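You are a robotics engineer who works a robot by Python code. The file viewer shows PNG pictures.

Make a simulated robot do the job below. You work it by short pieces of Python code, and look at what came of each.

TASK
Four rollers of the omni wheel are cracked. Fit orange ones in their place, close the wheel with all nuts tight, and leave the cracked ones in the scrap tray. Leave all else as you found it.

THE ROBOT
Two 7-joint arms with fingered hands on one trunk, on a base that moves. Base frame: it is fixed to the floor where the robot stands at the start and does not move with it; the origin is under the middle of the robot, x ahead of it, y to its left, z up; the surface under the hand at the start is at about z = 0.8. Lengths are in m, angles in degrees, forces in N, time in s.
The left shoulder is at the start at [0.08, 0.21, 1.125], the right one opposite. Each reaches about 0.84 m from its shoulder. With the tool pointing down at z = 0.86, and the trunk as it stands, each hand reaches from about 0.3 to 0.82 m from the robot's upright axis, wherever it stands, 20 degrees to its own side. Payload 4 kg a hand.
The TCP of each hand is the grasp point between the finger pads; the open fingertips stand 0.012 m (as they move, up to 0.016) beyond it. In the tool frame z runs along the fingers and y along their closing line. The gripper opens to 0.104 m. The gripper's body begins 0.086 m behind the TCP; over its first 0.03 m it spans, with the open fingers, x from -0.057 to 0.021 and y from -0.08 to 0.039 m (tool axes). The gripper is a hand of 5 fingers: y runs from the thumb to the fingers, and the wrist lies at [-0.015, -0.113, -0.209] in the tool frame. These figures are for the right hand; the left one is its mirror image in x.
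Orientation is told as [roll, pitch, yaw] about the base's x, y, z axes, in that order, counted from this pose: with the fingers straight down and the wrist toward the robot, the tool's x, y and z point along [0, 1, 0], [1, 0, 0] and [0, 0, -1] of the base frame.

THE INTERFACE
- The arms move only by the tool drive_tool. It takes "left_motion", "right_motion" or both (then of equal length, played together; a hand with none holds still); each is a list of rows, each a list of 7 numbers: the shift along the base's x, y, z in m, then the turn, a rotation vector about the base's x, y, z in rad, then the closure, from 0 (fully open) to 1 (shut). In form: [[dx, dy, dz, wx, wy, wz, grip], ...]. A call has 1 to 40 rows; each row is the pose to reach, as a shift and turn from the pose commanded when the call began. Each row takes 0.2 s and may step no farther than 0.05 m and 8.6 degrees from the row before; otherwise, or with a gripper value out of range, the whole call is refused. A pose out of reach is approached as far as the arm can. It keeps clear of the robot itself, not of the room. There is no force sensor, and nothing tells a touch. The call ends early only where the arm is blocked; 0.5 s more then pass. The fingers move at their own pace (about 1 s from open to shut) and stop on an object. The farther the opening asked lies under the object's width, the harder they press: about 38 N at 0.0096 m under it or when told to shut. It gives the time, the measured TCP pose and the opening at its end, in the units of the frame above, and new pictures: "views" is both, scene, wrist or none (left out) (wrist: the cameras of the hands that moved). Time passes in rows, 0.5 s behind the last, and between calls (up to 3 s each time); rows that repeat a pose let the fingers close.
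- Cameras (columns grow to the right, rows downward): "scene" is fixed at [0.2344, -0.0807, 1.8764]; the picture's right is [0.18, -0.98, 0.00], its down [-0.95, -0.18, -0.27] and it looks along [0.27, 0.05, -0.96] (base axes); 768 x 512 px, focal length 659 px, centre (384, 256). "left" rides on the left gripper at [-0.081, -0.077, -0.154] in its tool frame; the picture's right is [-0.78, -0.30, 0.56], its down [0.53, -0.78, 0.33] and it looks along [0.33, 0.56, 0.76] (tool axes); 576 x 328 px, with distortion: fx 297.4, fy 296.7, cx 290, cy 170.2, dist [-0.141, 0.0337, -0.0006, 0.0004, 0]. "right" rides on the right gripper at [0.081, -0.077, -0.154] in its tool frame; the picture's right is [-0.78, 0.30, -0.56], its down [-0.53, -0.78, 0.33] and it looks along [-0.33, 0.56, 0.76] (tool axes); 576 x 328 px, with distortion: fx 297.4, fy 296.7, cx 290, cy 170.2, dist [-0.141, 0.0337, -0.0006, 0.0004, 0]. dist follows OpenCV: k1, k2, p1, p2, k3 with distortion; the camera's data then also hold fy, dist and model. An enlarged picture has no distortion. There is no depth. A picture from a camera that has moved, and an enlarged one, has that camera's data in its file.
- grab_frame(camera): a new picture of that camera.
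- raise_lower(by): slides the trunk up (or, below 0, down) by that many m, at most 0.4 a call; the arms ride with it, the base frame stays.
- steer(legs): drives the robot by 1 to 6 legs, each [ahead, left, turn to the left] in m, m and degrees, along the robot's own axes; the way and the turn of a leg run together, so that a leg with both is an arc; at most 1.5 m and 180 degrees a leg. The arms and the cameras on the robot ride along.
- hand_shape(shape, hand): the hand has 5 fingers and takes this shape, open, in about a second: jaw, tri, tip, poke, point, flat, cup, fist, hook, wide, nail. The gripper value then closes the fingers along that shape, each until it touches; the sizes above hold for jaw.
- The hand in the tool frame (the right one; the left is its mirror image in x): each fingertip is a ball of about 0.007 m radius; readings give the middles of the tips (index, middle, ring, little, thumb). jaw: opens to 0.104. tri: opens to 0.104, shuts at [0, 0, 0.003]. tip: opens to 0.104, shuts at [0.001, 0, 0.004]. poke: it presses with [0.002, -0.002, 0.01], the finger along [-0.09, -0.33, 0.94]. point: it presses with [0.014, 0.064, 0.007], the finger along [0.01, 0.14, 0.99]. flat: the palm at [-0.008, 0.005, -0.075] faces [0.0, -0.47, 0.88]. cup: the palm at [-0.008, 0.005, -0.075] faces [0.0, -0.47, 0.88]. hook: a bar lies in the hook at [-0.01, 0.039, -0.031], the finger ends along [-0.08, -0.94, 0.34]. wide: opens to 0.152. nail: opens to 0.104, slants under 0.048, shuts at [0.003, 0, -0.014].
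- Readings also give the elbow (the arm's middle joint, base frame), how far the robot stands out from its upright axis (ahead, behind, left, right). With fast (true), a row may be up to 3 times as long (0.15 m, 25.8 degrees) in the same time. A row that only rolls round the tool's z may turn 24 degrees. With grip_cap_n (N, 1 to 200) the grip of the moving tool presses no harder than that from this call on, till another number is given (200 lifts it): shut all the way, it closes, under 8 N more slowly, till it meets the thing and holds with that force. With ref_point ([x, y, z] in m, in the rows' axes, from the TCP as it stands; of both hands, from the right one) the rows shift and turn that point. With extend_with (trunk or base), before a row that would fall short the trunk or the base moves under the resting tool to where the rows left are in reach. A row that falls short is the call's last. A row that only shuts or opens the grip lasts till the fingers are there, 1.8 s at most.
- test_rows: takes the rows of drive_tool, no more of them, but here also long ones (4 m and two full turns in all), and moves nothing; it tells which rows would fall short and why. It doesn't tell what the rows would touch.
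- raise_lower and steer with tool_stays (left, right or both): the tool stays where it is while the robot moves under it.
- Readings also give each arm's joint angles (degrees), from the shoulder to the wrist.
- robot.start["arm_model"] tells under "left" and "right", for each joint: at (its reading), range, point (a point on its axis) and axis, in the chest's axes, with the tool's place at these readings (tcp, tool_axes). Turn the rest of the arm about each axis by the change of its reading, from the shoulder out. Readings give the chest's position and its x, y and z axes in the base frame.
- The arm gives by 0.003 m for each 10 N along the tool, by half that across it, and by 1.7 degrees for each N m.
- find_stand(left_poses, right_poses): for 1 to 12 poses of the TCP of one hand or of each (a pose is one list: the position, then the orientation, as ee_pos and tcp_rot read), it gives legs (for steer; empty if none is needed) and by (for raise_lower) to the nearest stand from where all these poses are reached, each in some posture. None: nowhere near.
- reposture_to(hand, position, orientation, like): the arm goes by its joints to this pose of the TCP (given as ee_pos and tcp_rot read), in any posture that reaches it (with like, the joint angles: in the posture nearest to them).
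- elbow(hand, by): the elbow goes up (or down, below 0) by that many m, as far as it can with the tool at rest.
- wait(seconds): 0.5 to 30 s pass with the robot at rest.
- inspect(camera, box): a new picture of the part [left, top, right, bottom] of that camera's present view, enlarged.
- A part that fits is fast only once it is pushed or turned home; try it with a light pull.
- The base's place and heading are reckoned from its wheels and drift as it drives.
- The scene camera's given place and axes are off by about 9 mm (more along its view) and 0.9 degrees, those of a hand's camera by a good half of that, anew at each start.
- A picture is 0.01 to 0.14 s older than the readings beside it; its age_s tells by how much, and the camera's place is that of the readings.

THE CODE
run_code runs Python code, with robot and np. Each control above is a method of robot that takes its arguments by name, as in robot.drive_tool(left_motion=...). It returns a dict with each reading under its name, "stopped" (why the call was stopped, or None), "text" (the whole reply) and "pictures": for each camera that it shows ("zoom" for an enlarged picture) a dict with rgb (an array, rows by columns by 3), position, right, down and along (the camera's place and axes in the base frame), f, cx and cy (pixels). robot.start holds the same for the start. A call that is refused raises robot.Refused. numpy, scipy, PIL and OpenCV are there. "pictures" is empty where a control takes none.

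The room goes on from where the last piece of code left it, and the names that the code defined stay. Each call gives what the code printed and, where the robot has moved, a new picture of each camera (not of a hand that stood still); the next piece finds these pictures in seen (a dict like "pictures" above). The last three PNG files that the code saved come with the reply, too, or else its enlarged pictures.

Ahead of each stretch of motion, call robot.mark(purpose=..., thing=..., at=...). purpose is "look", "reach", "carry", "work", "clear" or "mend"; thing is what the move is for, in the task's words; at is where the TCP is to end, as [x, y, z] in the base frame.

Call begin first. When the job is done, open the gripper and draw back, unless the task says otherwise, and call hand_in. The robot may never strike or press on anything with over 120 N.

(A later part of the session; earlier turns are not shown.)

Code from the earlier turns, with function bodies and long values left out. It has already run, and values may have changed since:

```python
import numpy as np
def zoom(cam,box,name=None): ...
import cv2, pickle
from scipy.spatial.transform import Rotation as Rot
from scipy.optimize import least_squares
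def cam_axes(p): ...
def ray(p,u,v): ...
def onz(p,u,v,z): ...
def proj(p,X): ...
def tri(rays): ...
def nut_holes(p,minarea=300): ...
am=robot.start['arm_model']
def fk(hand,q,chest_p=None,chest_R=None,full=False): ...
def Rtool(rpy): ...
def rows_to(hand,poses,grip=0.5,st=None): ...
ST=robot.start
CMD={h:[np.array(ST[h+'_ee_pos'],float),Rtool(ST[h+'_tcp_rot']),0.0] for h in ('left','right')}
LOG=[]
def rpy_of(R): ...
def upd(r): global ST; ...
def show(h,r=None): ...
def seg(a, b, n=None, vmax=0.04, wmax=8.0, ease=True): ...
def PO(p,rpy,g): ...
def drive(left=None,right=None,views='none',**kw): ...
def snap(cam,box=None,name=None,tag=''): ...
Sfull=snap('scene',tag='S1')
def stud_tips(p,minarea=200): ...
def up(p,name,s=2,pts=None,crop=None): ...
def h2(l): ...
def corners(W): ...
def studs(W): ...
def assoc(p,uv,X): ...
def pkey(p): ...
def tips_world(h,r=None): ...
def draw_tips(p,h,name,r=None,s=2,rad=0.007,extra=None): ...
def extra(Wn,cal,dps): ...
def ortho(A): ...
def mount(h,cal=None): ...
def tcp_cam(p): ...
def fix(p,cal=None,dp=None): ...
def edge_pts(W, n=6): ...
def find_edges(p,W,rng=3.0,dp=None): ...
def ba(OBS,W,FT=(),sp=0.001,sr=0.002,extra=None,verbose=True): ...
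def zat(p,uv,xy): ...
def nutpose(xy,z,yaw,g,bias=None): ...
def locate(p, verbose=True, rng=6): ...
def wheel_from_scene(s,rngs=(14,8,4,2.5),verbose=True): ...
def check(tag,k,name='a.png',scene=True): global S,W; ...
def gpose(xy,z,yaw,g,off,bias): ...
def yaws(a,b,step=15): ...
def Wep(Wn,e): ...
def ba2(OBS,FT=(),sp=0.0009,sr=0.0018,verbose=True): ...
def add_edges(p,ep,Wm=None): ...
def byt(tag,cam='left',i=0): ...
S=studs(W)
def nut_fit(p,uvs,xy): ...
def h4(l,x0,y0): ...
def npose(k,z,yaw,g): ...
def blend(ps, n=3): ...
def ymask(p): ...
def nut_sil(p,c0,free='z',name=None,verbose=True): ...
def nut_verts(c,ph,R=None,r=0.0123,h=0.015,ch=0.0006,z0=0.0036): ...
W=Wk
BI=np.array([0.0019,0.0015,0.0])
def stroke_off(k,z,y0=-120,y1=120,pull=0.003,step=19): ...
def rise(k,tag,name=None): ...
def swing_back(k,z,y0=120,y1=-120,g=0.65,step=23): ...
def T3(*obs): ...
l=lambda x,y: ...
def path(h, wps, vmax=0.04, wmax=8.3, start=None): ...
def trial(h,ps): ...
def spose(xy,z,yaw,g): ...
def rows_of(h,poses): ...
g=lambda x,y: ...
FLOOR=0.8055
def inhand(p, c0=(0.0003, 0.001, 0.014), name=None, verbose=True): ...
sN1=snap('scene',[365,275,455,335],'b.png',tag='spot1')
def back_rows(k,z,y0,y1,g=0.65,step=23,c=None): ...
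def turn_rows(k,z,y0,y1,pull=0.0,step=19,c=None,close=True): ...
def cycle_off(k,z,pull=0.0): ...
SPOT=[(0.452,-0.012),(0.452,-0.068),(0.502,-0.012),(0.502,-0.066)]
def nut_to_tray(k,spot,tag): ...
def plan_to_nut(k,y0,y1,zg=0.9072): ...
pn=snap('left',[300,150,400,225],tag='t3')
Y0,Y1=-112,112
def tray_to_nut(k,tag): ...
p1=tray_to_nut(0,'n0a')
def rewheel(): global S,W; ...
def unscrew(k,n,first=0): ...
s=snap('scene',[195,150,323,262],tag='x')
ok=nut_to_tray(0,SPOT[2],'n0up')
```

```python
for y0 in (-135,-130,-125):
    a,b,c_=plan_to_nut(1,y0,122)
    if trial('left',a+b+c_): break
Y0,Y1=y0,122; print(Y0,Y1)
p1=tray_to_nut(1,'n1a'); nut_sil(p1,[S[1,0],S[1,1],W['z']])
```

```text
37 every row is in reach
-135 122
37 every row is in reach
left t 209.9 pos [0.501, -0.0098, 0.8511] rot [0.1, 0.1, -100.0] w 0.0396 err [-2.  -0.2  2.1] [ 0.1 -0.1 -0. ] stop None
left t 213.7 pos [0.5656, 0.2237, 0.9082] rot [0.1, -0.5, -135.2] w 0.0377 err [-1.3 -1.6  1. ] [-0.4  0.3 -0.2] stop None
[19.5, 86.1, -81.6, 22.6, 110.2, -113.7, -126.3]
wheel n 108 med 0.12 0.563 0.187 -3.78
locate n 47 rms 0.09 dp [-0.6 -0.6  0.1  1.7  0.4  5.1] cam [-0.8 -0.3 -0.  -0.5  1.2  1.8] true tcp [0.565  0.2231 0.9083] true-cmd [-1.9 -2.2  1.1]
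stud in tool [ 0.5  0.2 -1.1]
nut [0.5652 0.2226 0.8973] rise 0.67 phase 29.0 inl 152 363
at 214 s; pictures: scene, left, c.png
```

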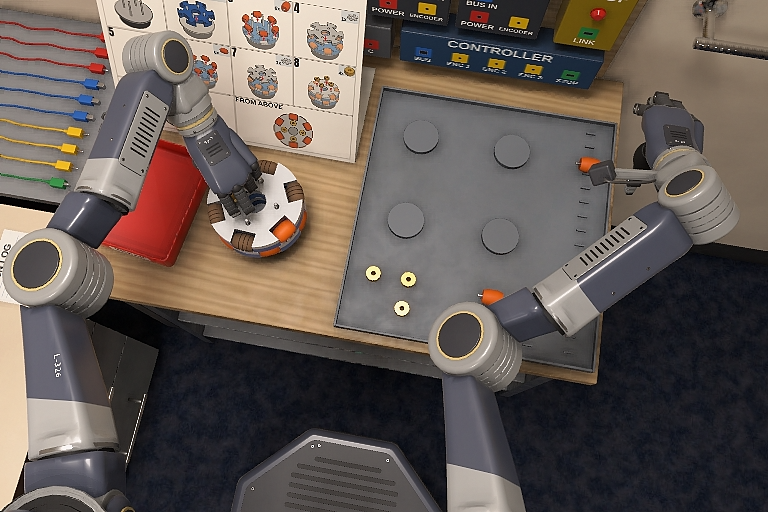

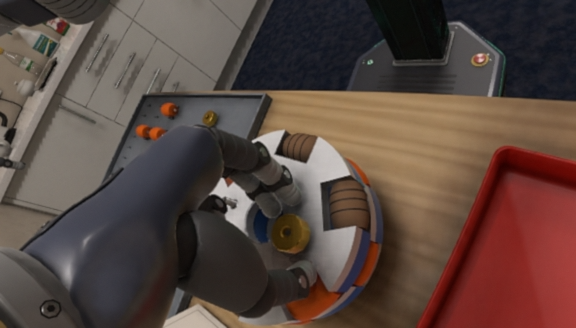

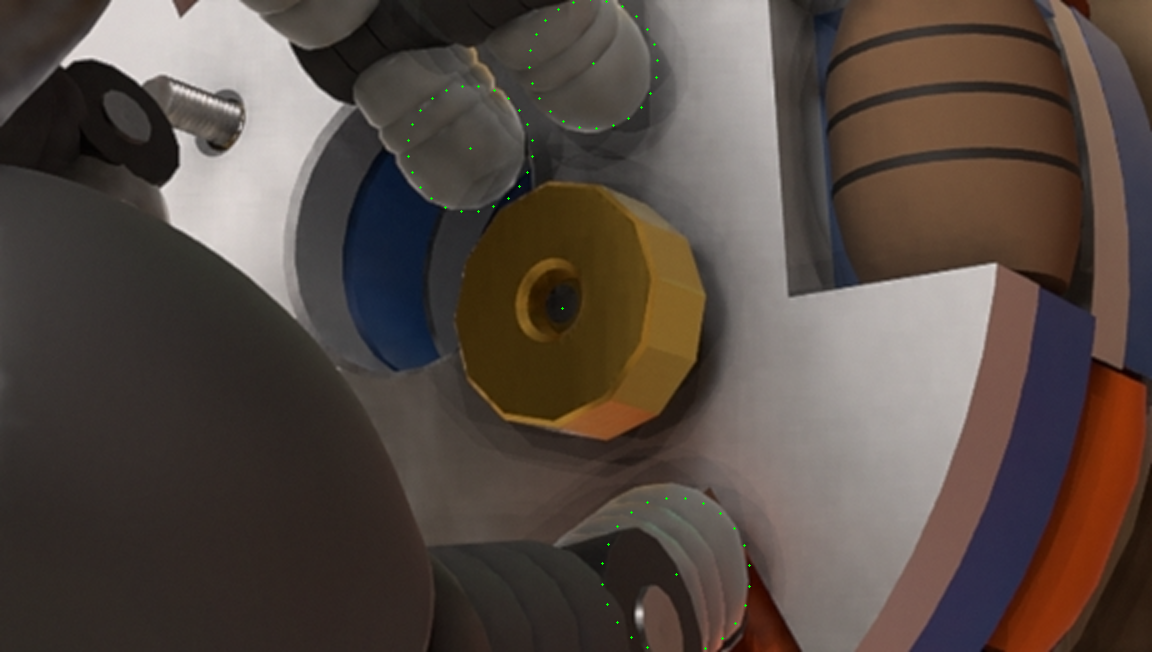

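```python
rewheel()
robot.mark(purpose='work',thing='left nut (unscrew)',at=[float(S[1,0]),float(S[1,1]),0.909])
ok=unscrew(1,6); s=snap('scene',[195,150,323,262],tag='x'); wheel_from_scene(s,(5,3,2));
```

```text
wheel n 108 med 0.12 0.563 0.187 -3.78
left t 218.7 pos [0.5644, 0.2204, 0.9087] rot [0.5, -0.2, 121.6] w 0.0181 err [-4.1 -4.   0.8] [-0.1  0.5 -0.4] stop None
stud in tool [-3.3  1.  -1. ] nut [0.5654 0.223  0.8981] rise 1.43 phase 3.7 inl 181 395
left t 228.5 pos [0.5667, 0.2229, 0.9088] rot [-0.1, -0.3, 121.9] w 0.0 err [-1.8 -1.5  0.4] [ 0.3  0.1 -0.1] stop None
stud in tool [2.1 1.5 0.4] nut [0.5654 0.223  0.8994] rise 2.82 phase 19.2 inl 12 113
stop
wheel n 9 med 0.22 0.5622 0.1879 -2.35
at 228 s; pictures: scene, left, a.png
```

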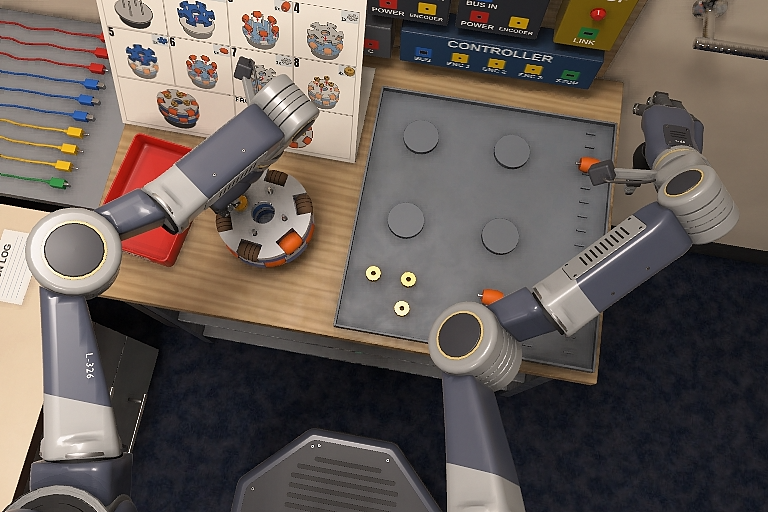

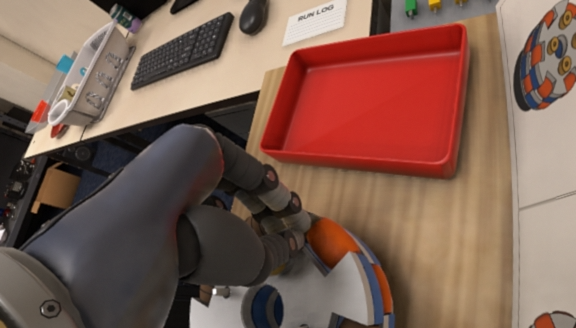

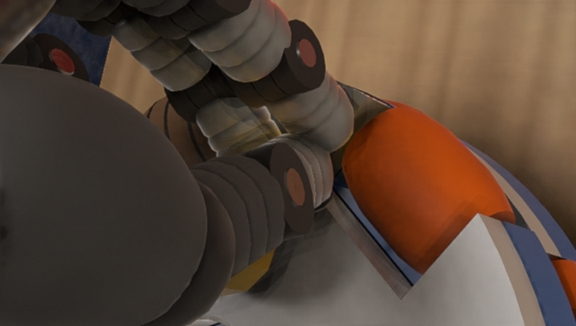

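```python
print(ST['text']); print(LOG[-2]['left_joint angles'],LOG[-3]['left_joint angles'])
s=snap('scene',[200,160,328,272],'a.png',tag='mv')
Wk=dict(W); c=onz(fix(Sfull),263.5,211.5,W['z']); print(c)
best=None
for dth in (-12,-8,-4,0,4,8,12):
    W=dict(Wk); W['cx'],W['cy']=c[0],c[1]; W['th']+=np.radians(dth); W['ths']=W['th']
    try: Wn=wheel_from_scene(s,(12,8,5,3,2))
    except Exception as e: print(dth,e)
W=Wk
```

```text
time: 228.5
left_ee_pos: [0.5667, 0.2229, 0.9088]
left_tcp_rot: [-0.1, -0.3, 121.9]
left_grip_width: 0.0
left_shape: tri
left_fingertips: [[-0.0089, 0.0048, 0.0037], [0.0093, 0.0059, 0.0031], [0.0251, -0.0067, -0.0572], [0.0366, -0.0083, -0.0623], [0.0002, -0.0029, 0.0026]]
left_joint angles: [10.8, 97.2, -112.9, 45.0, 93.8, -112.2, 150.8]
left_elbow: [0.3683, 0.2822, 1.1836]
right_ee_pos: [0.7104, -0.3616, 0.9909]
right_tcp_rot: [0.0, -12.1, 0.1]
right_grip_width: 0.1038
right_shape: jaw
right_fingertips: [[0.006, 0.0581, 0.003], [-0.0111, 0.0589, 0.0042], [-0.0279, 0.0594, 0.0004], [-0.0435, 0.057, -0.0188], [0.0004, -0.059, 0.0028]]
right_joint angles: [-5.2, 77.0, 56.6, 59.9, -26.3, -74.2, -43.7]
right_elbow: [0.3665, -0.1676, 1.0578]
left joints allow a turn about the tool's z of: [70.0, -30.0]
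trunk travel left (down, up): [-0.513, 0.327]
robot x, y, heading: [0.0005, 0.0002, -0.1]
stands out: [0.781, 0.27, 0.359, 0.426]
chest position: [0.0038, -0.0006, 1.1368]
chest axes: [[1.0, 0.0, -0.0037], [0.0, 1.0, -0.0001], [0.0037, 0.0001, 1.0]]
[10.8, 97.3, -112.5, 45.2, 94.1, -112.7, 150.6] [19.5, 86.1, -81.6, 22.6, 110.2, -113.7, -126.3]
[0.54928581 0.16936002 0.89661692]
wheel n 86 med 0.12 0.5479 0.1702 -7.05
wheel n 86 med 0.12 0.5479 0.1702 -7.05
wheel n 86 med 0.12 0.5479 0.1702 -7.05
wheel n 86 med 0.12 0.5479 0.1702 -7.05
wheel n 86 med 0.12 0.5479 0.1702 -7.05
wheel n 86 med 0.12 0.5479 0.1702 -7.05
wheel n 10 med 0.1 0.5478 0.1702 9.79
at 228 s; pictures: a.png
```

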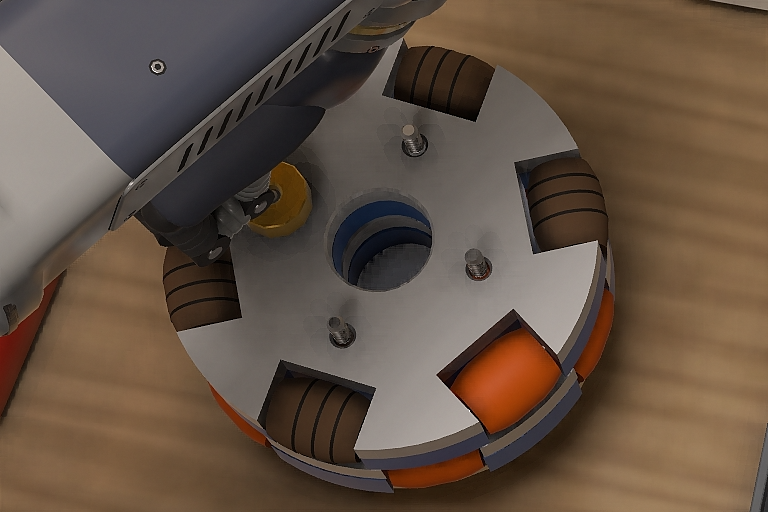

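```python
W=dict(Wk); W['cx'],W['cy'],W['th']=0.5479,0.1702,np.radians(-7.05); W['ths']=W['th']; W=wheel_from_scene(s,(3,2)); S=studs(W); print(S)
def ik_best(hand,P,R,q0,dz=0.0,w=1.0):
    rg=np.array(am[hand]['range']); cp=np.array([0.0038,0.0,1.1244+dz]); mid=rg.mean(1); half=(rg[:,1]-rg[:,0])/2
    def f(q):
        p,A=fk(hand,q,cp); m=np.minimum(q-rg[:,0],rg[:,1]-q)
        return np.r_[(p-P)*3000,Rot.from_matrix(ortho(A)@R.T).as_rotvec()*1000,w*np.exp(-m/12)]
    sol=least_squares(f,q0,x_scale=10,max_nfev=150); q=sol.x; m=np.minimum(q-rg[:,0],rg[:,1]-q)
    return q,m,np.linalg.norm(sol.fun[:3])/3
for dz in (0.012,0.06,0.12):
    print('dz',dz)
    for nm,xy in (('old left',(0.5654,0.223)),('left',S[1,:2]),('far',S[0,:2])):
        out=[]
        for ys in ((0,40,80,100,110,122),(-40,-80,-100,-110,-120,-135)):
            q=np.array([40,70,-60,100,40,-100,40.])
            for y in ys:
                q,m,e=ik_best('left',np.array([xy[0],xy[1],0.908]),Rtool((0,0,y)),q,dz); out.append((y,'j%d:%d'%(np.argmin(m)+1,m.min())+('!' if e>1 else '')))
        print(nm,' '.join('%d %s'%o for o in sorted(out)))
```

```text
wheel n 86 med 0.12 0.5479 0.1702 -7.05
[[0.58365097 0.16574339 0.90947252]
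 [0.55228147 0.20596759 0.90947252]
 [0.51205727 0.17459809 0.90947252]
 [0.54342677 0.1343739  0.90947252]]
dz 0.012
old left -135 j6:6 -120 j6:15 -110 j6:21 -100 j6:27 -80 j6:37 -40 j6:36 0 j6:43 40 j6:29 80 j6:19 100 j6:16 110 j6:13 122 j6:9
left -135 j6:10 -120 j6:18 -110 j6:24 -100 j6:29 -80 j6:39 -40 j6:40 0 j6:39 40 j6:28 80 j6:19 100 j6:15 110 j6:13 122 j6:10
far -135 j6:3 -120 j6:15 -110 j6:22 -100 j6:29 -80 j6:39 -40 j6:44 0 j6:42 40 j6:28 80 j6:19 100 j6:13 110 j6:10 122 j6:5
dz 0.06
old left -135 j6:9 -120 j6:18 -110 j6:24 -100 j6:30 -80 j6:41 -40 j6:37 0 j6:38 40 j6:33 80 j6:23 100 j6:18 110 j6:16 122 j6:12
left -135 j6:13 -120 j6:21 -110 j6:27 -100 j6:32 -80 j6:42 -40 j6:39 0 j6:42 40 j6:31 80 j6:22 100 j6:18 110 j6:16 122 j6:12
far -135 j4:1 -120 j6:18 -110 j6:25 -100 j6:32 -80 j6:43 -40 j6:37 0 j6:38 40 j6:23 80 j6:22 100 j6:16 110 j6:13 122 j6:8
dz 0.12
old left -135 j4:6 -120 j6:20 -110 j6:27 -100 j6:33 -80 j6:44 -40 j1:52 0 j6:52 40 j6:36 80 j6:25 100 j6:21 110 j6:18 122 j6:15
left -135 j6:16 -120 j6:24 -110 j6:30 -100 j6:35 -80 j6:46 -40 j6:50 0 j6:48 40 j6:34 80 j6:25 100 j6:20 110 j6:18 122 j6:15
far -135 j4:-9! -120 j4:13 -110 j4:25 -100 j4:34 -80 j6:47 -40 j6:48 0 j6:39 40 j6:23 80 j6:20 100 j6:31 110 j6:25 122 j6:16
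at 228 s; pictures: none, as the robot has not moved
```

```python
Y0,Y1=-108,104
robot.mark(purpose='mend',thing='left nut (take it again after the wheel shifted)',at=[float(S[1,0]),float(S[1,1]),0.908])
c=CMD['left']; zt=0.932
ps=[[c[0]+[0,0,0.008],c[1],1.0],[c[0]+[0,0,0.021],Rtool((0,0,119)),1.0]]
ps+=path('left',[(1,npose(1,zt,104,0.64)[0],(0,0,104),0.64)],start=ps[-1])
ps+=[npose(1,zt,y,0.64) for y in yaws(104,-96,21)]+[npose(1,0.925,-103,0.64),npose(1,0.915,Y0,0.64),npose(1,0.9078,Y0,0.64)]
trial('left',ps)
r=drive(left=ps); print(r['left_joint angles'],r['chest position'])
p1=check('n1b',1); nut_sil(p1,[S[1,0],S[1,1],W['z']])
```

```text
18 every row is in reach
left t 232.7 pos [0.5538, 0.2077, 0.9084] rot [-0.1, -0.2, -108.1] w 0.0373 err [ 0.4 -0.7  0.6] [-0.2  0.2 -0.1] stop None
[35.4, 84.4, -81.8, 49.5, 117.4, -94.7, -92.2] [0.0035, 0.0001, 1.1358]
wheel n 118 med 0.14 0.5479 0.1701 -7.07
locate n 41 rms 0.09 dp [-2.  -1.2  0.1  3.6 -0.6  0.9] cam [-1.9 -1.8  0.4  2.3 -1.6  0.8] true tcp [0.5518 0.2065 0.9085] true-cmd [-1.6 -1.9  0.7]
stud in tool [ 0.6  0.4 -1. ]
nut [0.5523 0.206  0.8968] rise 0.18 phase 9.7 inl 101 361
at 233 s; pictures: scene, left, a.png
```

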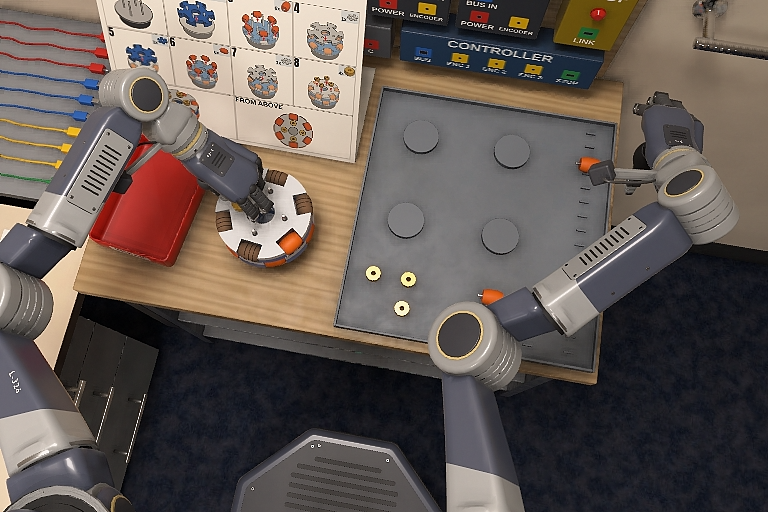

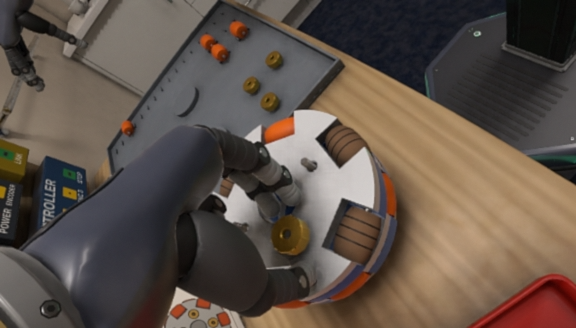

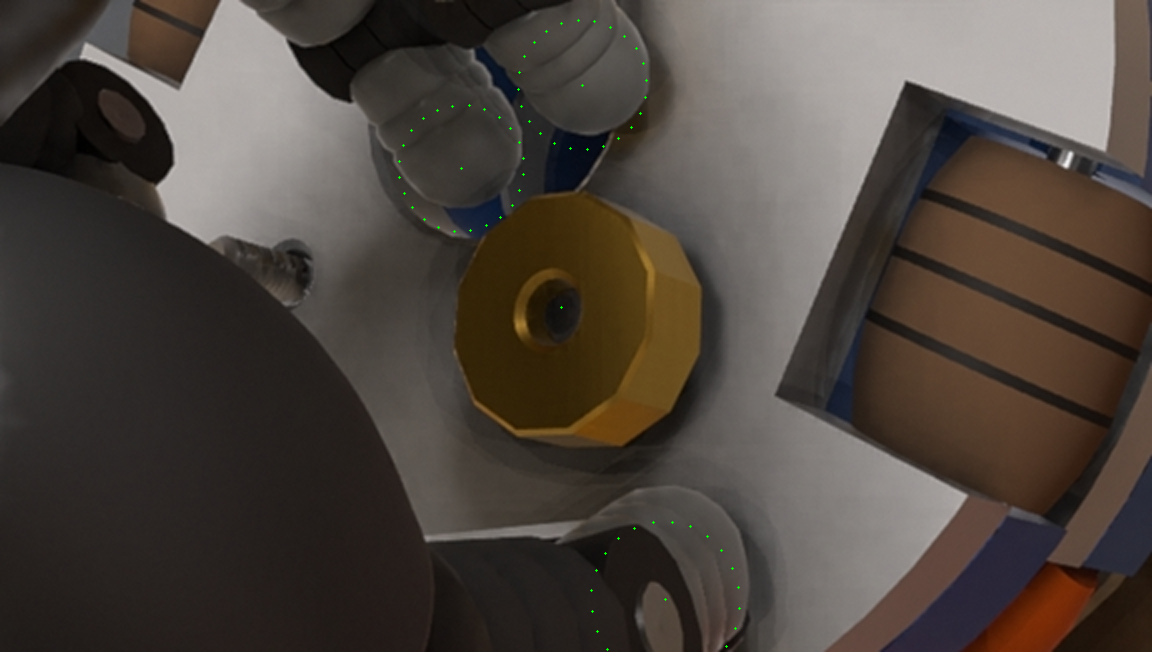

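```python
def hop_rows(k,z,y0,y1,g=0.64,lift=0.018,step=22):
    c=CMD['left']; sg=np.sign(y1-y0)
    ps=[[c[0],c[1],g],npose(k,z+0.009,y0+sg*1,g),npose(k,z+lift,y0+sg*8,g)]
    a,b=y0+sg*8,y1-sg*8; n=int(np.ceil(abs(b-a)/step+0.6)); w=np.ones(n); w[0]=w[-1]=0.7
    ps+=[npose(k,z+lift,y,g) for y in a+(b-a)*np.cumsum(w)/w.sum()]
    return ps+[npose(k,z+0.011,y1-sg*1,g),npose(k,z+0.003,y1,g),npose(k,z,y1,g)]
def wheel_ok(tol=0.0012):
    global W,S
    s=snap('scene',[200,155,328,270],tag='w'); Wn=wheel_from_scene(s,(5,3,2),verbose=False); idx,_,_=find_edges(s,Wn,2)
    d=np.linalg.norm(studs(Wn)-S,axis=1).max()
    if d>tol or len(idx)<30: print('wheel moved?',round(d,4),len(idx),Wn['cx'],Wn['cy'],np.degrees(Wn['th'])); return False
    return True
def unscrew(k,i0,i1,nlast):
    dz=(Y1-Y0)/360*0.001
    for i in range(i0,i1):
        z=0.9074+dz*i
        if i>0:
            r=drive(left=hop_rows(k,z,Y1,Y0))
            if r['stopped'] or not wheel_ok(): return False
        r=drive(left=turn_rows(k,z,Y0,Y1,pull=0.0035 if i>=nlast else 0.0,step=15 if i==0 else 17))
        c,ph=rise(k,'n%d_%d'%(k,i+1),'a.png')
        if r['stopped'] or r['left_grip_width']<0.010: print('stop'); return False
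    return True
robot.mark(purpose='work',thing='left nut (unscrew)',at=[float(S[1,0]),float(S[1,1]),0.909])
ok=unscrew(1,0,3,6); print(ok,ST['left_joint angles'])
```

```text
left t 236.6 pos [0.5525, 0.206, 0.9099] rot [0.1, 0.0, 104.1] w 0.0175 err [-2.8 -1.   1.9] [-0.   0.1  0.1] stop None
stud in tool [ 0.4  1.  -0.8] nut [0.5523 0.206  0.8976] rise 1.02 phase 29.5 inl 218 369
left t 241.1 pos [0.5519, 0.2074, 0.9094] rot [0.0, -0.1, -108.3] w 0.0378 err [-1.5 -1.   1.4] [-0.1  0.  -0.3] stop None
left t 245.0 pos [0.5551, 0.2064, 0.9097] rot [-0.2, -0.5, 104.4] w 0.0187 err [-0.2 -0.6  1.1] [ 0.5 -0.1  0.4] stop None
stud in tool [ 1.8  0.8 -0.4] nut [0.5523 0.206  0.898 ] rise 1.38 phase 12.7 inl 175 375
left t 249.6 pos [0.5529, 0.2076, 0.9082] rot [-0.3, -0.1, -108.1] w 0.0394 err [-0.5 -0.8 -0.4] [-0.   0.3 -0.1] stop None
left t 254.2 pos [0.5542, 0.2055, 0.9091] rot [0.0, -0.2, 104.3] w 0.0178 err [-1.1 -1.5 -0.1] [0.2 0.  0.3] stop None
stud in tool [1.7 0.9 0. ] nut [0.5523 0.206  0.8986] rise 2.03 phase 13.3 inl 186 363
True [14.3, 99.2, -110.9, 60.2, 88.1, -108.0, 145.5]
at 254 s; pictures: scene, left, a.png
```

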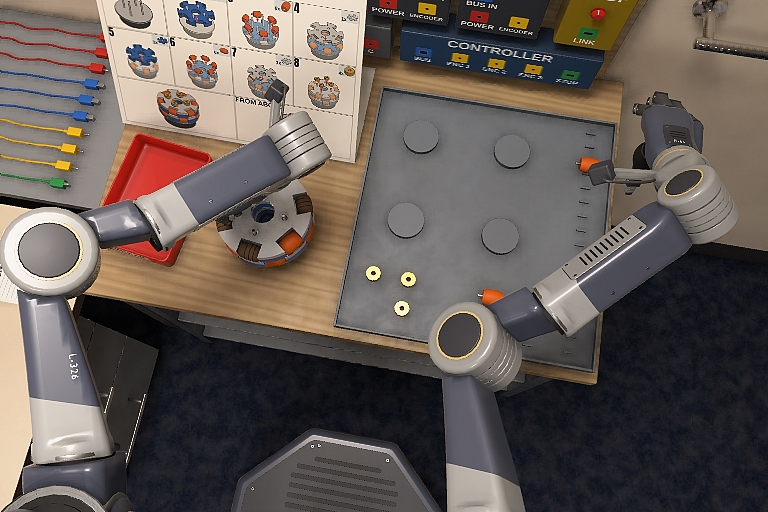

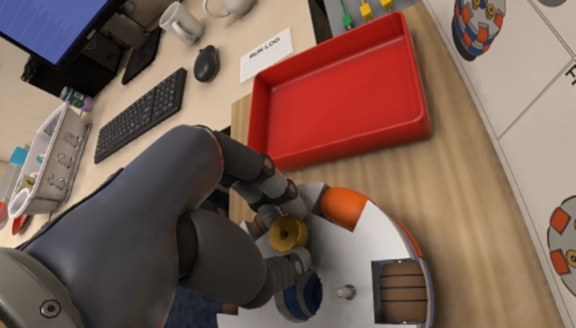

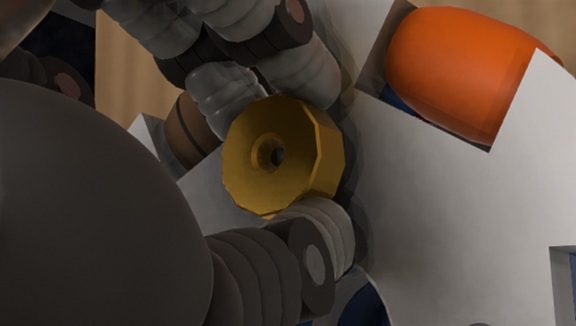

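```python
ok=unscrew(1,3,7,6); print(ok,ST['left_joint angles'])
```

```text
left t 258.7 pos [0.5517, 0.207, 0.9091] rot [0.0, -0.3, -108.0] w 0.0385 err [-1.7 -1.4 -0.1] [-0.3  0.1 -0. ] stop None
left t 262.7 pos [0.5522, 0.2056, 0.9103] rot [0.2, -0.3, 104.2] w 0.0185 err [-3.1 -1.4  0.5] [0.2 0.3 0.2] stop None
stud in tool [ 0.8  1.1 -0. ] nut [0.5523 0.206  0.8991] rise 2.46 phase 1.5 inl 155 387
left t 267.2 pos [0.5508, 0.208, 0.91] rot [0.2, -0.2, -108.0] w 0.0379 err [-2.6 -0.4  0.2] [-0.3 -0.1  0. ] stop None
left t 271.8 pos [0.5542, 0.2062, 0.9121] rot [0.1, 0.1, 104.0] w 0.0182 err [-1.1 -0.8  1.8] [-0.1  0.1 -0. ] stop None
stud in tool [1.4 1.1 1. ] nut [0.5523 0.206  0.8998] rise 3.19 phase 11.6 inl 151 396
left t 276.7 pos [0.553, 0.2067, 0.9104] rot [-0.1, -0.4, -108.0] w 0.036 err [-0.4 -1.7  0.1] [-0.3  0.2 -0. ] stop None
left t 281.2 pos [0.5534, 0.2058, 0.9111] rot [-0.1, -0.5, 104.2] w 0.0154 err [-1.9 -1.2  0.2] [0.5 0.  0.2] stop None
stud in tool [0.3 0.4 1.5] nut [0.5523 0.206  0.9003] rise 3.73 phase 1.7 inl 138 453
left t 285.9 pos [0.5514, 0.2061, 0.9111] rot [0.0, -0.4, -108.1] w 0.0374 err [-2.  -2.3  0.2] [-0.4  0.1 -0.1] stop None
left t 289.9 pos [0.5548, 0.2071, 0.9129] rot [0.0, -0.2, 103.8] w 0.0148 err [-0.5  0.1 -2.1] [ 0.2  0.  -0.2] stop None
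stud in tool [1.4 0.2 3.1] nut [0.5523 0.206  0.901 ] rise 4.35 phase 12.0 inl 150 409
True [14.5, 100.6, -110.8, 60.9, 88.8, -108.5, 145.1]
at 290 s; pictures: scene, left, a.png
```

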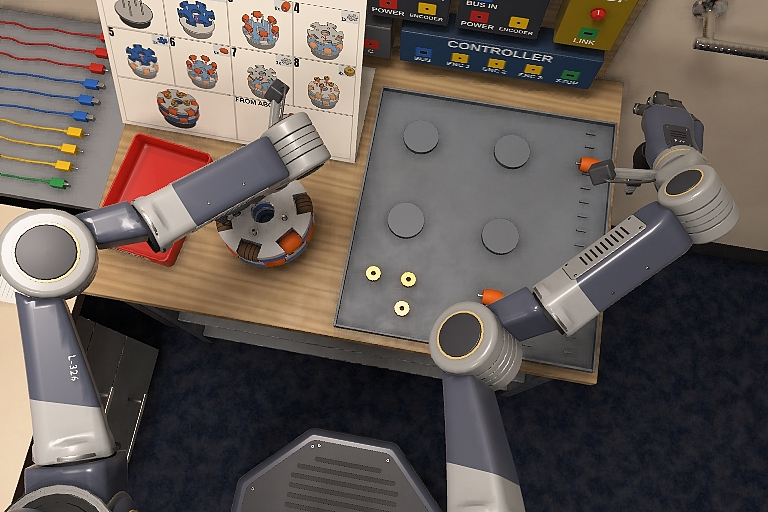

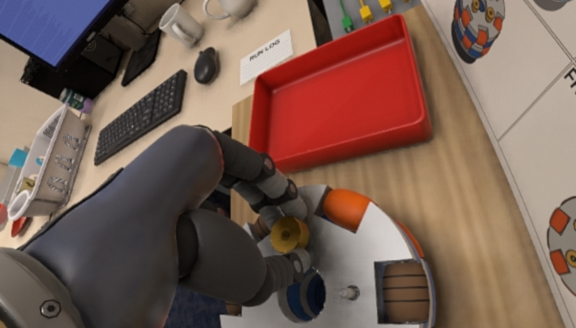

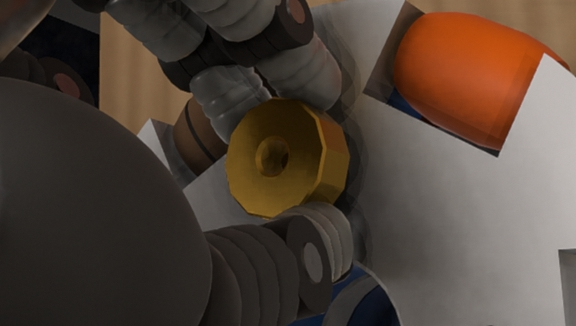

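```python
z=0.9074+0.0041
r=drive(left=hop_rows(1,z,104,-108))
if wheel_ok():
    Y1=40
    r=drive(left=turn_rows(1,z,-108,Y1,pull=0.0035,step=17)); rise(1,'n1_8','a.png')
```

```text
left t 294.4 pos [0.5527, 0.2059, 0.9122] rot [0.0, -0.5, -108.3] w 0.0376 err [-0.7 -2.5  0.7] [-0.5  0.2 -0.3] stop None
left t 297.7 pos [0.5517, 0.2049, 0.9162] rot [-0.2, -0.2, 40.1] w 0.0183 err [-2.6 -1.4  0.8] [-0.  -0.3  0.1] stop None
stud in tool [1.2 1.5 6.7] nut [0.5523 0.206  0.905 ] rise 8.35 phase 7.6 inl 115 396
at 298 s; pictures: scene, left, a.png
```

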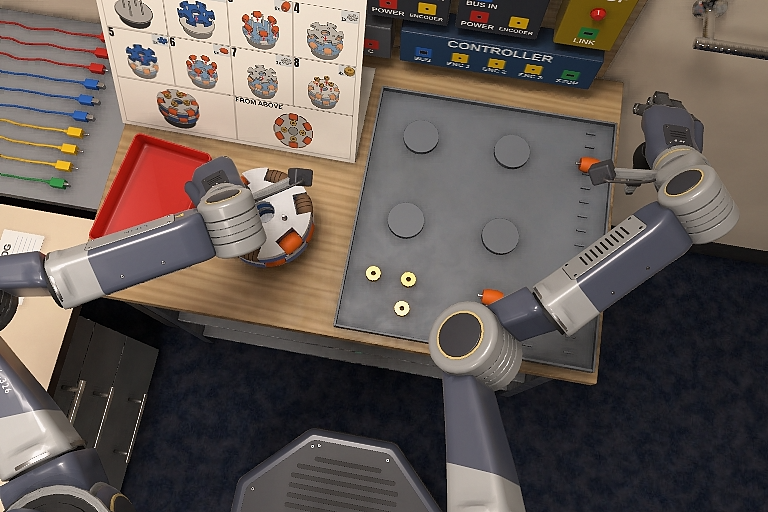

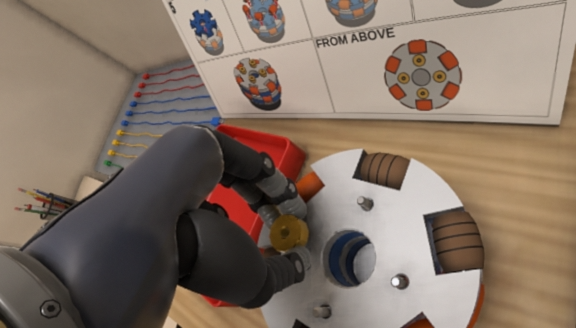

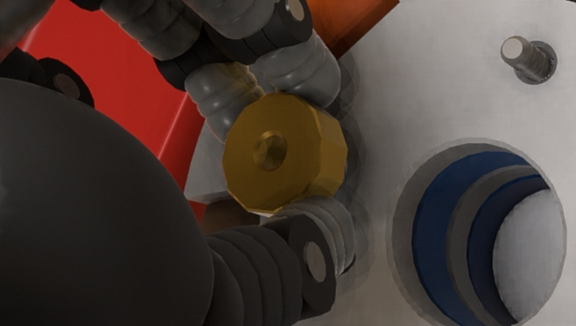

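```python
spot=(0.452,-0.011); YT=-45
robot.mark(purpose='carry',thing='left nut to the parts tray',at=[spot[0],spot[1],0.819])
z=CMD['left'][0][2]
r=drive(left=[npose(1,z+d,Y1,1.0) for d in (0.003,0.009,0.016)])
p1=snap('left',[235,185,345,285],'a.png',tag='n1up'); x=inhand(p1)
if abs(x[1]-0.0135)<0.003 and ST['left_grip_width']>0.012:
    tg=spose(spot,FLOOR+0.030,YT,1.0); c2=CMD['left'][0]*[1,1,0]; m=np.array([spot[0],spot[1],0]); at=lambda f,z:c2+(m-c2)*f+[0,0,z]
    ps=path('left',[(0.18,at(0.06,0.95),(0,0,27),1),(0.55,at(0.6,0.945),(0,0,-10),1),(0.82,at(0.96,0.885),(0,0,-36),1),(1,tg[0],(0,0,YT),1)],vmax=0.033)
    ps+=[spose(spot,FLOOR+0.013+d,YT,1.0) for d in (0.008,0.003,0.001,0.0)]
    if trial('left',ps):
        r=drive(left=ps); p1=snap('left',[235,185,345,285],'b.png',tag='n1dn'); inhand(p1)
s=snap('scene',[200,160,328,272],'c.png',tag='plate0')
```

```text
left t 298.8 pos [0.5535, 0.205, 0.9325] rot [0.1, 0.0, 40.0] w 0.0183 err [-0.8 -1.3  1.1] [ 0.1  0.1 -0. ] stop None
in hand [ 2.8  2.  13.4] phase 12.9 tilt [0.3 2.5] inl 207 366
19 every row is in reach
left t 302.9 pos [0.4519, -0.0125, 0.8197] rot [-0.2, 0.0, -45.1] w 0.0184 err [-0.8 -2.8  1.2] [-0.1  0.1 -0.1] stop None
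in hand [ 1.7  0.3 11.4] phase 12.6 tilt [1.8 1.8] inl 242 363
at 303 s; pictures: scene, left, a.png, b.png, c.png
```

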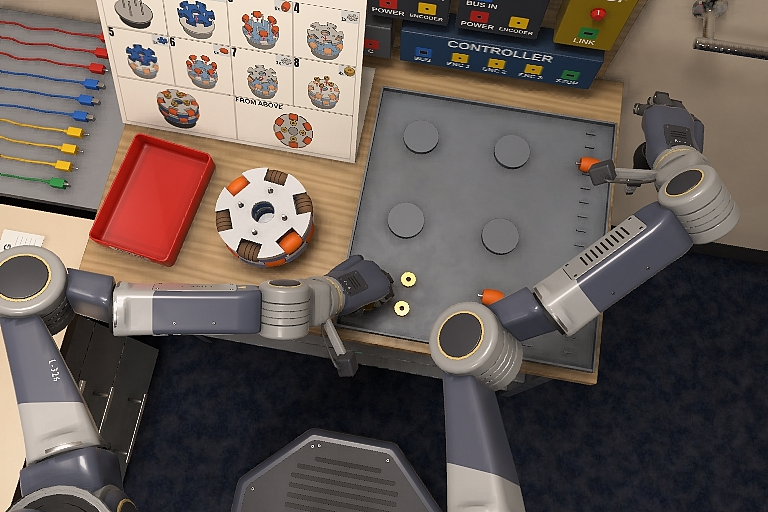

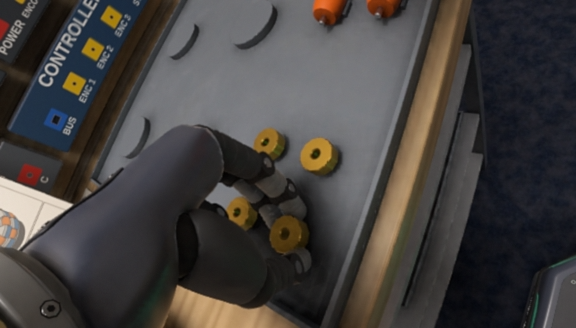

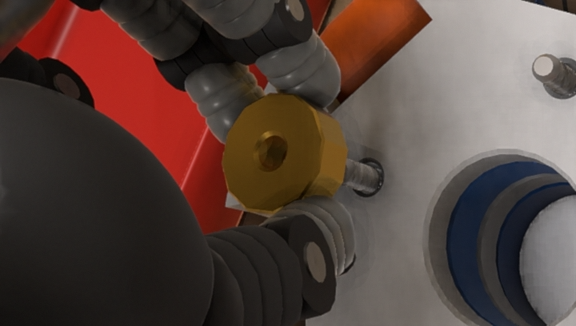

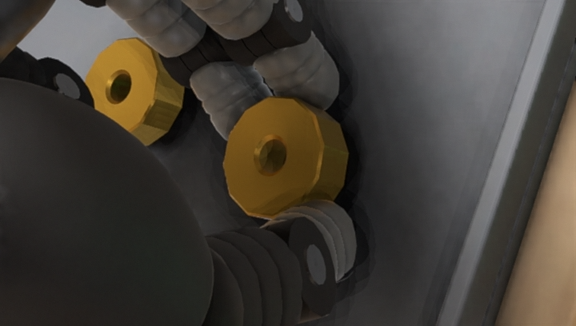

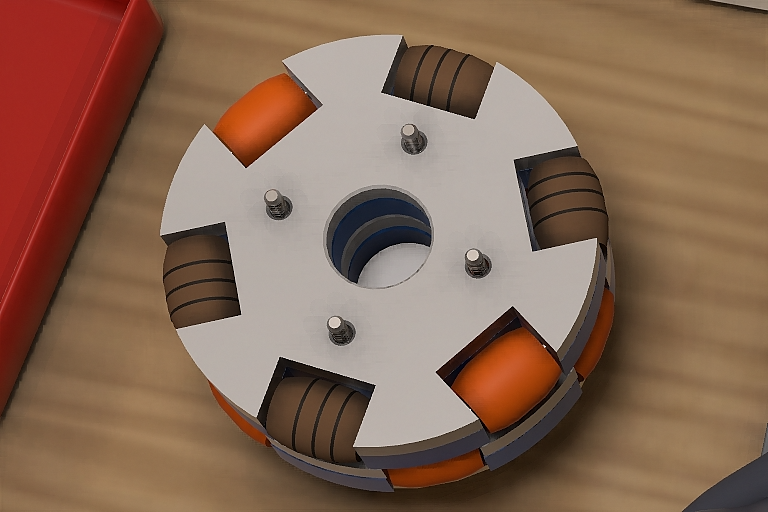

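```python
W=wheel_from_scene(s,(3,2)); S=studs(W); WP=dict(W); sPlate0=s
def blob(p,uv,rad=7):
    g_=cv2.GaussianBlur(p['rgb'].min(2).astype(float),(0,0),0.6); u,v=uv
    for it in range(3):
        yy,xx=np.mgrid[0:g_.shape[0],0:g_.shape[1]]; m=(xx-u)**2+(yy-v)**2<rad**2; t=np.percentile(g_[m],85)*0.9; w=(g_>t)&m; u,v=xx[w].mean(),yy[w].mean()
    return u,v
for k in range(4):
    uv=blob(s,proj(fix(s),S[k])[0]); print(k,((onz(fix(s),*uv,W['zs'])-S[k])*1000).round(2))
YP=np.degrees(W['th'])-30; RG=0.0457; ZP=0.8955
def ppose(cxy,z,yaw,g,bias=None):
    R=Rtool((0,0,yaw)); return [np.array([cxy[0],cxy[1],z])+R@np.array([0,RG,0])+(BI if bias is None else bias),R,g]
cxy=(W['cx'],W['cy']); tg=ppose(cxy,0.925,YP,0.32); print(tg[0],YP)
c=CMD['left']
a=[[c[0],c[1],0.67],[c[0]+[0,0,0.008],c[1],0.66],[c[0]+[0,0,0.03],c[1],0.64]]
b=path('left',[(0.35,(0.47,0.01,0.925),(0,0,-43),0.55),(0.8,tg[0]+[-0.008,-0.01,0.025],(0,0,YP),0.34),(1,tg[0],(0,0,YP),0.32)],start=a[-1],vmax=0.035)
if trial('left',a+b):
    robot.mark(purpose='clear',thing='left nut, set down in the parts tray',at=[float(v) for v in a[-1][0]]); r=drive(left=a)
    robot.mark(purpose='reach',thing='cover plate of the omni wheel',at=[float(v) for v in tg[0][:2]]+[ZP]); r=drive(left=b); print(r['left_fingertips'],r['left_joint angles'])
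    p=snap('left',[200,130,460,328],tag='pl1'); dp=locate(p); print('centre in tool',(p['Rt'].T@(np.array([W['cx'],W['cy'],W['z']])-p['tcp']-dp[:3])*1000).round(1))
    draw_tips(p,'left','a.png',extra=edge_pts(W)[0])
```

```text
wheel n 144 med 0.1 0.5488 0.1706 -7.1
0 [-0.13 -0.12  0.  ]
1 [-0.22  0.02  0.  ]
2 [-0.61 -0.05  0.  ]
3 [-0.71 -0.29  0.  ]
[0.58713533 0.14449701 0.925     ] -37.09935915686006
19 every row is in reach
left t 304.8 pos [0.4518, -0.0094, 0.8496] rot [-0.1, -0.1, -45.0] w 0.0382 err [-0.9  0.3  1.1] [-0.1  0.  -0. ] stop None
left t 308.4 pos [0.5845, 0.1426, 0.9255] rot [-0.4, 0.1, -37.2] w 0.0695 err [-2.6 -1.9  0.5] [-0.3  0.3 -0.1] stop None
[[-0.0087, 0.0413, 0.0037], [0.0097, 0.0422, 0.0042], [0.0244, -0.0075, -0.0555], [0.0357, -0.0074, -0.0621], [0.0004, -0.0435, 0.0029]] [43.8, 89.5, -89.3, 83.6, 87.7, -53.6, 3.2]
locate n 47 rms 0.08 dp [-0.2 -0.4 -0.3 -0.1 -0.6 -0.5] cam [ 0.  -0.4  0.2 -0.3 -1.8  0. ] true tcp [0.5843 0.1422 0.9252] true-cmd [-2.8 -2.3  0.2]
centre in tool [  1.3 -45.4  28.7]
at 308 s; pictures: scene, left, a.png
```

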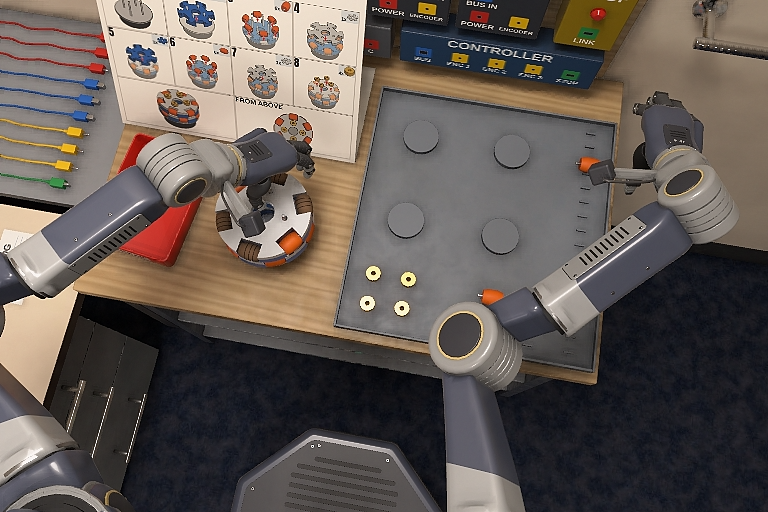

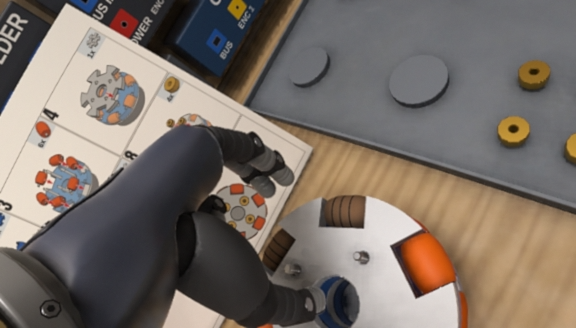

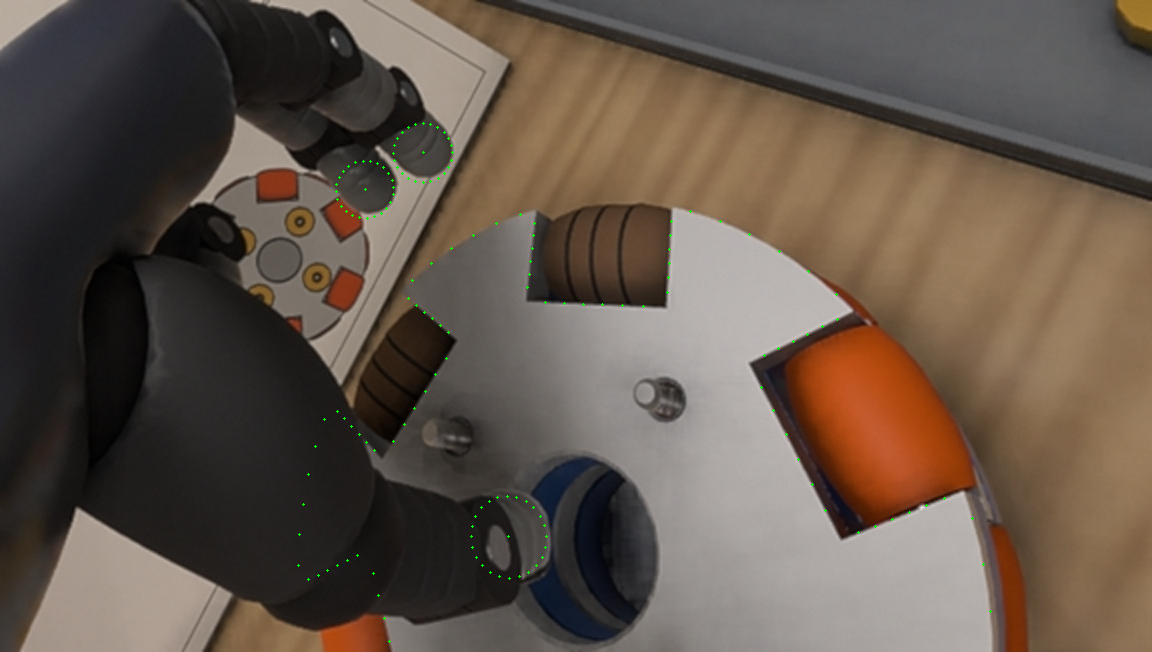

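```python
BP=np.array([0.0025,0.0021,0.0]); ZP=0.8948
r=drive(left=[ppose(cxy,z,YP,0.32,BP) for z in (0.913,0.901,ZP+0.001,ZP)])
p=snap('left',[200,130,460,328],tag='pl2'); dp=locate(p); v=p['Rt'].T@(np.array([W['cx'],W['cy'],W['z']])-p['tcp']-dp[:3]); print('centre in tool',(v*1000).round(1))
if abs(v[0])<0.002 and abs(v[1]+RG)<0.002 and -0.0028<v[2]<0.0002:
    c=CMD['left']; r=drive(left=[[c[0],c[1],1.0]],grip_cap_n=15); print(r['left_fingertips'])
    p=snap('left',[200,130,460,328],tag='pl3'); dp=locate(p); v=p['Rt'].T@(np.array([W['cx'],W['cy'],W['z']])-p['tcp']-dp[:3]); print('centre in tool',(v*1000).round(1))
draw_tips(p,'left','a.png',extra=edge_pts(W)[0]); s=snap('scene',[200,150,328,272],'b.png',tag='pl3')
```

```text
left t 309.5 pos [0.5876, 0.1449, 0.8951] rot [-0.3, 0.1, -37.3] w 0.0694 err [-0.1 -0.2  0.3] [-0.2  0.3 -0.2] stop None
locate n 46 rms 0.04 dp [-2.3 -1.2 -0.  -1.2 -0.7  1.3] cam [-2.2  0.1  0.8 -2.6 -1.6  2.1] true tcp [0.5853 0.1437 0.8951] true-cmd [-2.4 -1.4  0.3]
centre in tool [ -0.7 -45.4  -1.5]
left t 311.0 pos [0.588, 0.1447, 0.8951] rot [-0.5, 0.1, -37.1] w 0.0495 err [ 0.3 -0.4  0.3] [-0.3  0.4 -0. ] stop None
[[-0.0089, 0.0319, 0.0031], [0.0089, 0.032, 0.0037], [0.025, -0.0072, -0.0598], [0.036, -0.008, -0.0668], [0.0003, -0.0326, 0.0024]]
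locate n 48 rms 0.05 dp [-1.6 -1.7 -0.1 -0.5 -1.5  0.6] cam [-0.9 -1.5  1.5 -1.4 -3.4 -2.1] true tcp [0.5864 0.143  0.895 ] true-cmd [-1.3 -2.   0.2]
centre in tool [ -0.8 -46.6  -1.6]
at 311 s; pictures: scene, left, a.png, b.png
```

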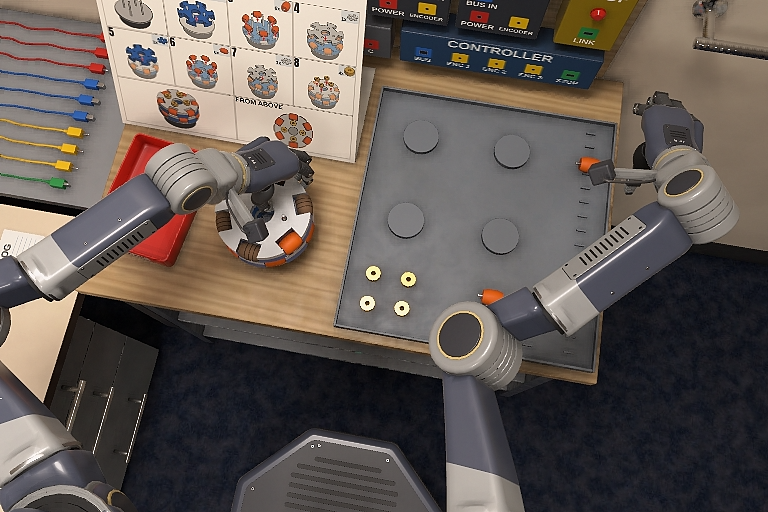

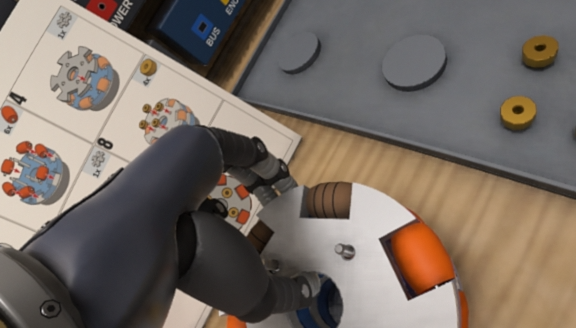

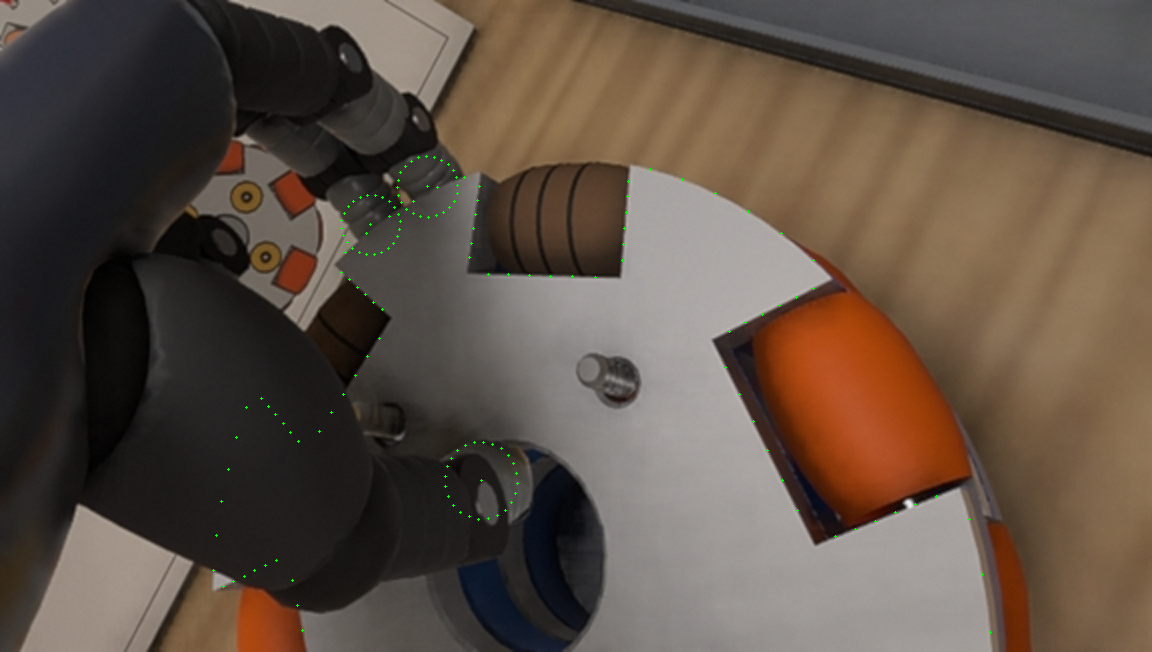

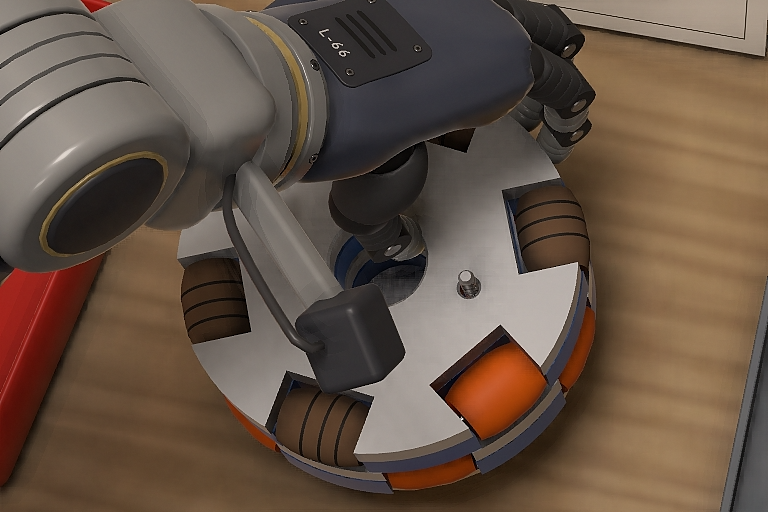

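```python
def plate_in_tool(p,x0=None,rngs=(8,5,3,2),verbose=True,name=None):
    # 6-dof pose of the cover in the tool frame, from the hand picture
    t,A=mount(p['cam']); Wl=dict(W); Wl.update(cx=0,cy=0,z=0,th=0); E,T=edge_pts(Wl)
    Rz=np.array([[0,1,0],[1,0,0],[0,0,-1.]])@Rot.from_euler('z',30,degrees=True).as_matrix()  # plate axes in the tool frame
    x=np.array([0,-RG,-0.0015,0,0,0]) if x0 is None else np.array(x0)
    def cam(x):
        R=Rot.from_rotvec(x[3:]).as_matrix()@Rz; q=dict(p); q['position']=R.T@(t-x[:3]); q['right'],q['down'],q['along']=(R.T@A).T; return q
    for rg in rngs:
        q=cam(x); idx,pts,ns=find_edges_q(q,Wl,rg)
        sol=least_squares(lambda y:((proj(cam(y),E[idx])-pts)*ns).sum(1),x,loss='soft_l1',f_scale=0.3,x_scale=[.001]*3+[.01]*3); x=sol.x
    if verbose: print('plate in tool',(x[:3]*1000).round(1),'rot',np.degrees(x[3:]).round(2),'n',len(idx),'med',np.median(abs(sol.fun)).round(2))
    if name: up(p,name,2,proj(cam(x),E))
    return x
def find_edges_q(q,Wl,rng):
    global fix
    f0=fix; fix=lambda p,cal=None,dp=None:p
    try: return find_edges(q,Wl,rng)
    finally: fix=f0
xg0=plate_in_tool(p)
robot.mark(purpose='carry',thing='cover plate to a pad in the parts tray',at=[0.64,-0.08,0.825])
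r=drive(left=[ppose(cxy,ZP+d,YP,1.0,BP) for d in (0.002,0.004,0.007)]); print(r['left_fingertips'])
p=snap('left',[200,130,500,328],tag='pl4'); xg=plate_in_tool(p,xg0,(14,10,6,3,2),name='a.png'); s=snap('scene',[200,150,328,272],'b.png',tag='pl4')
```

```text
plate in tool [ -0.7 -46.6  -1.5] rot [-0.14  0.46  0.06] n 48 med 0.05
left t 312.2 pos [0.5855, 0.1438, 0.9016] rot [-0.4, -0.2, -37.2] w 0.0489 err [-2.2 -1.3 -0.2] [-0.4  0.1 -0.1] stop None
[[-0.0089, 0.0319, 0.0031], [0.0085, 0.0323, 0.0038], [0.0248, -0.0042, -0.0654], [0.037, -0.005, -0.0702], [0.0003, -0.0326, 0.0024]]
plate in tool [ -1.3 -46.8  -0.8] rot [-0.96  0.96 -0.5 ] n 48 med 0.06
at 312 s; pictures: scene, left, a.png, b.png
```

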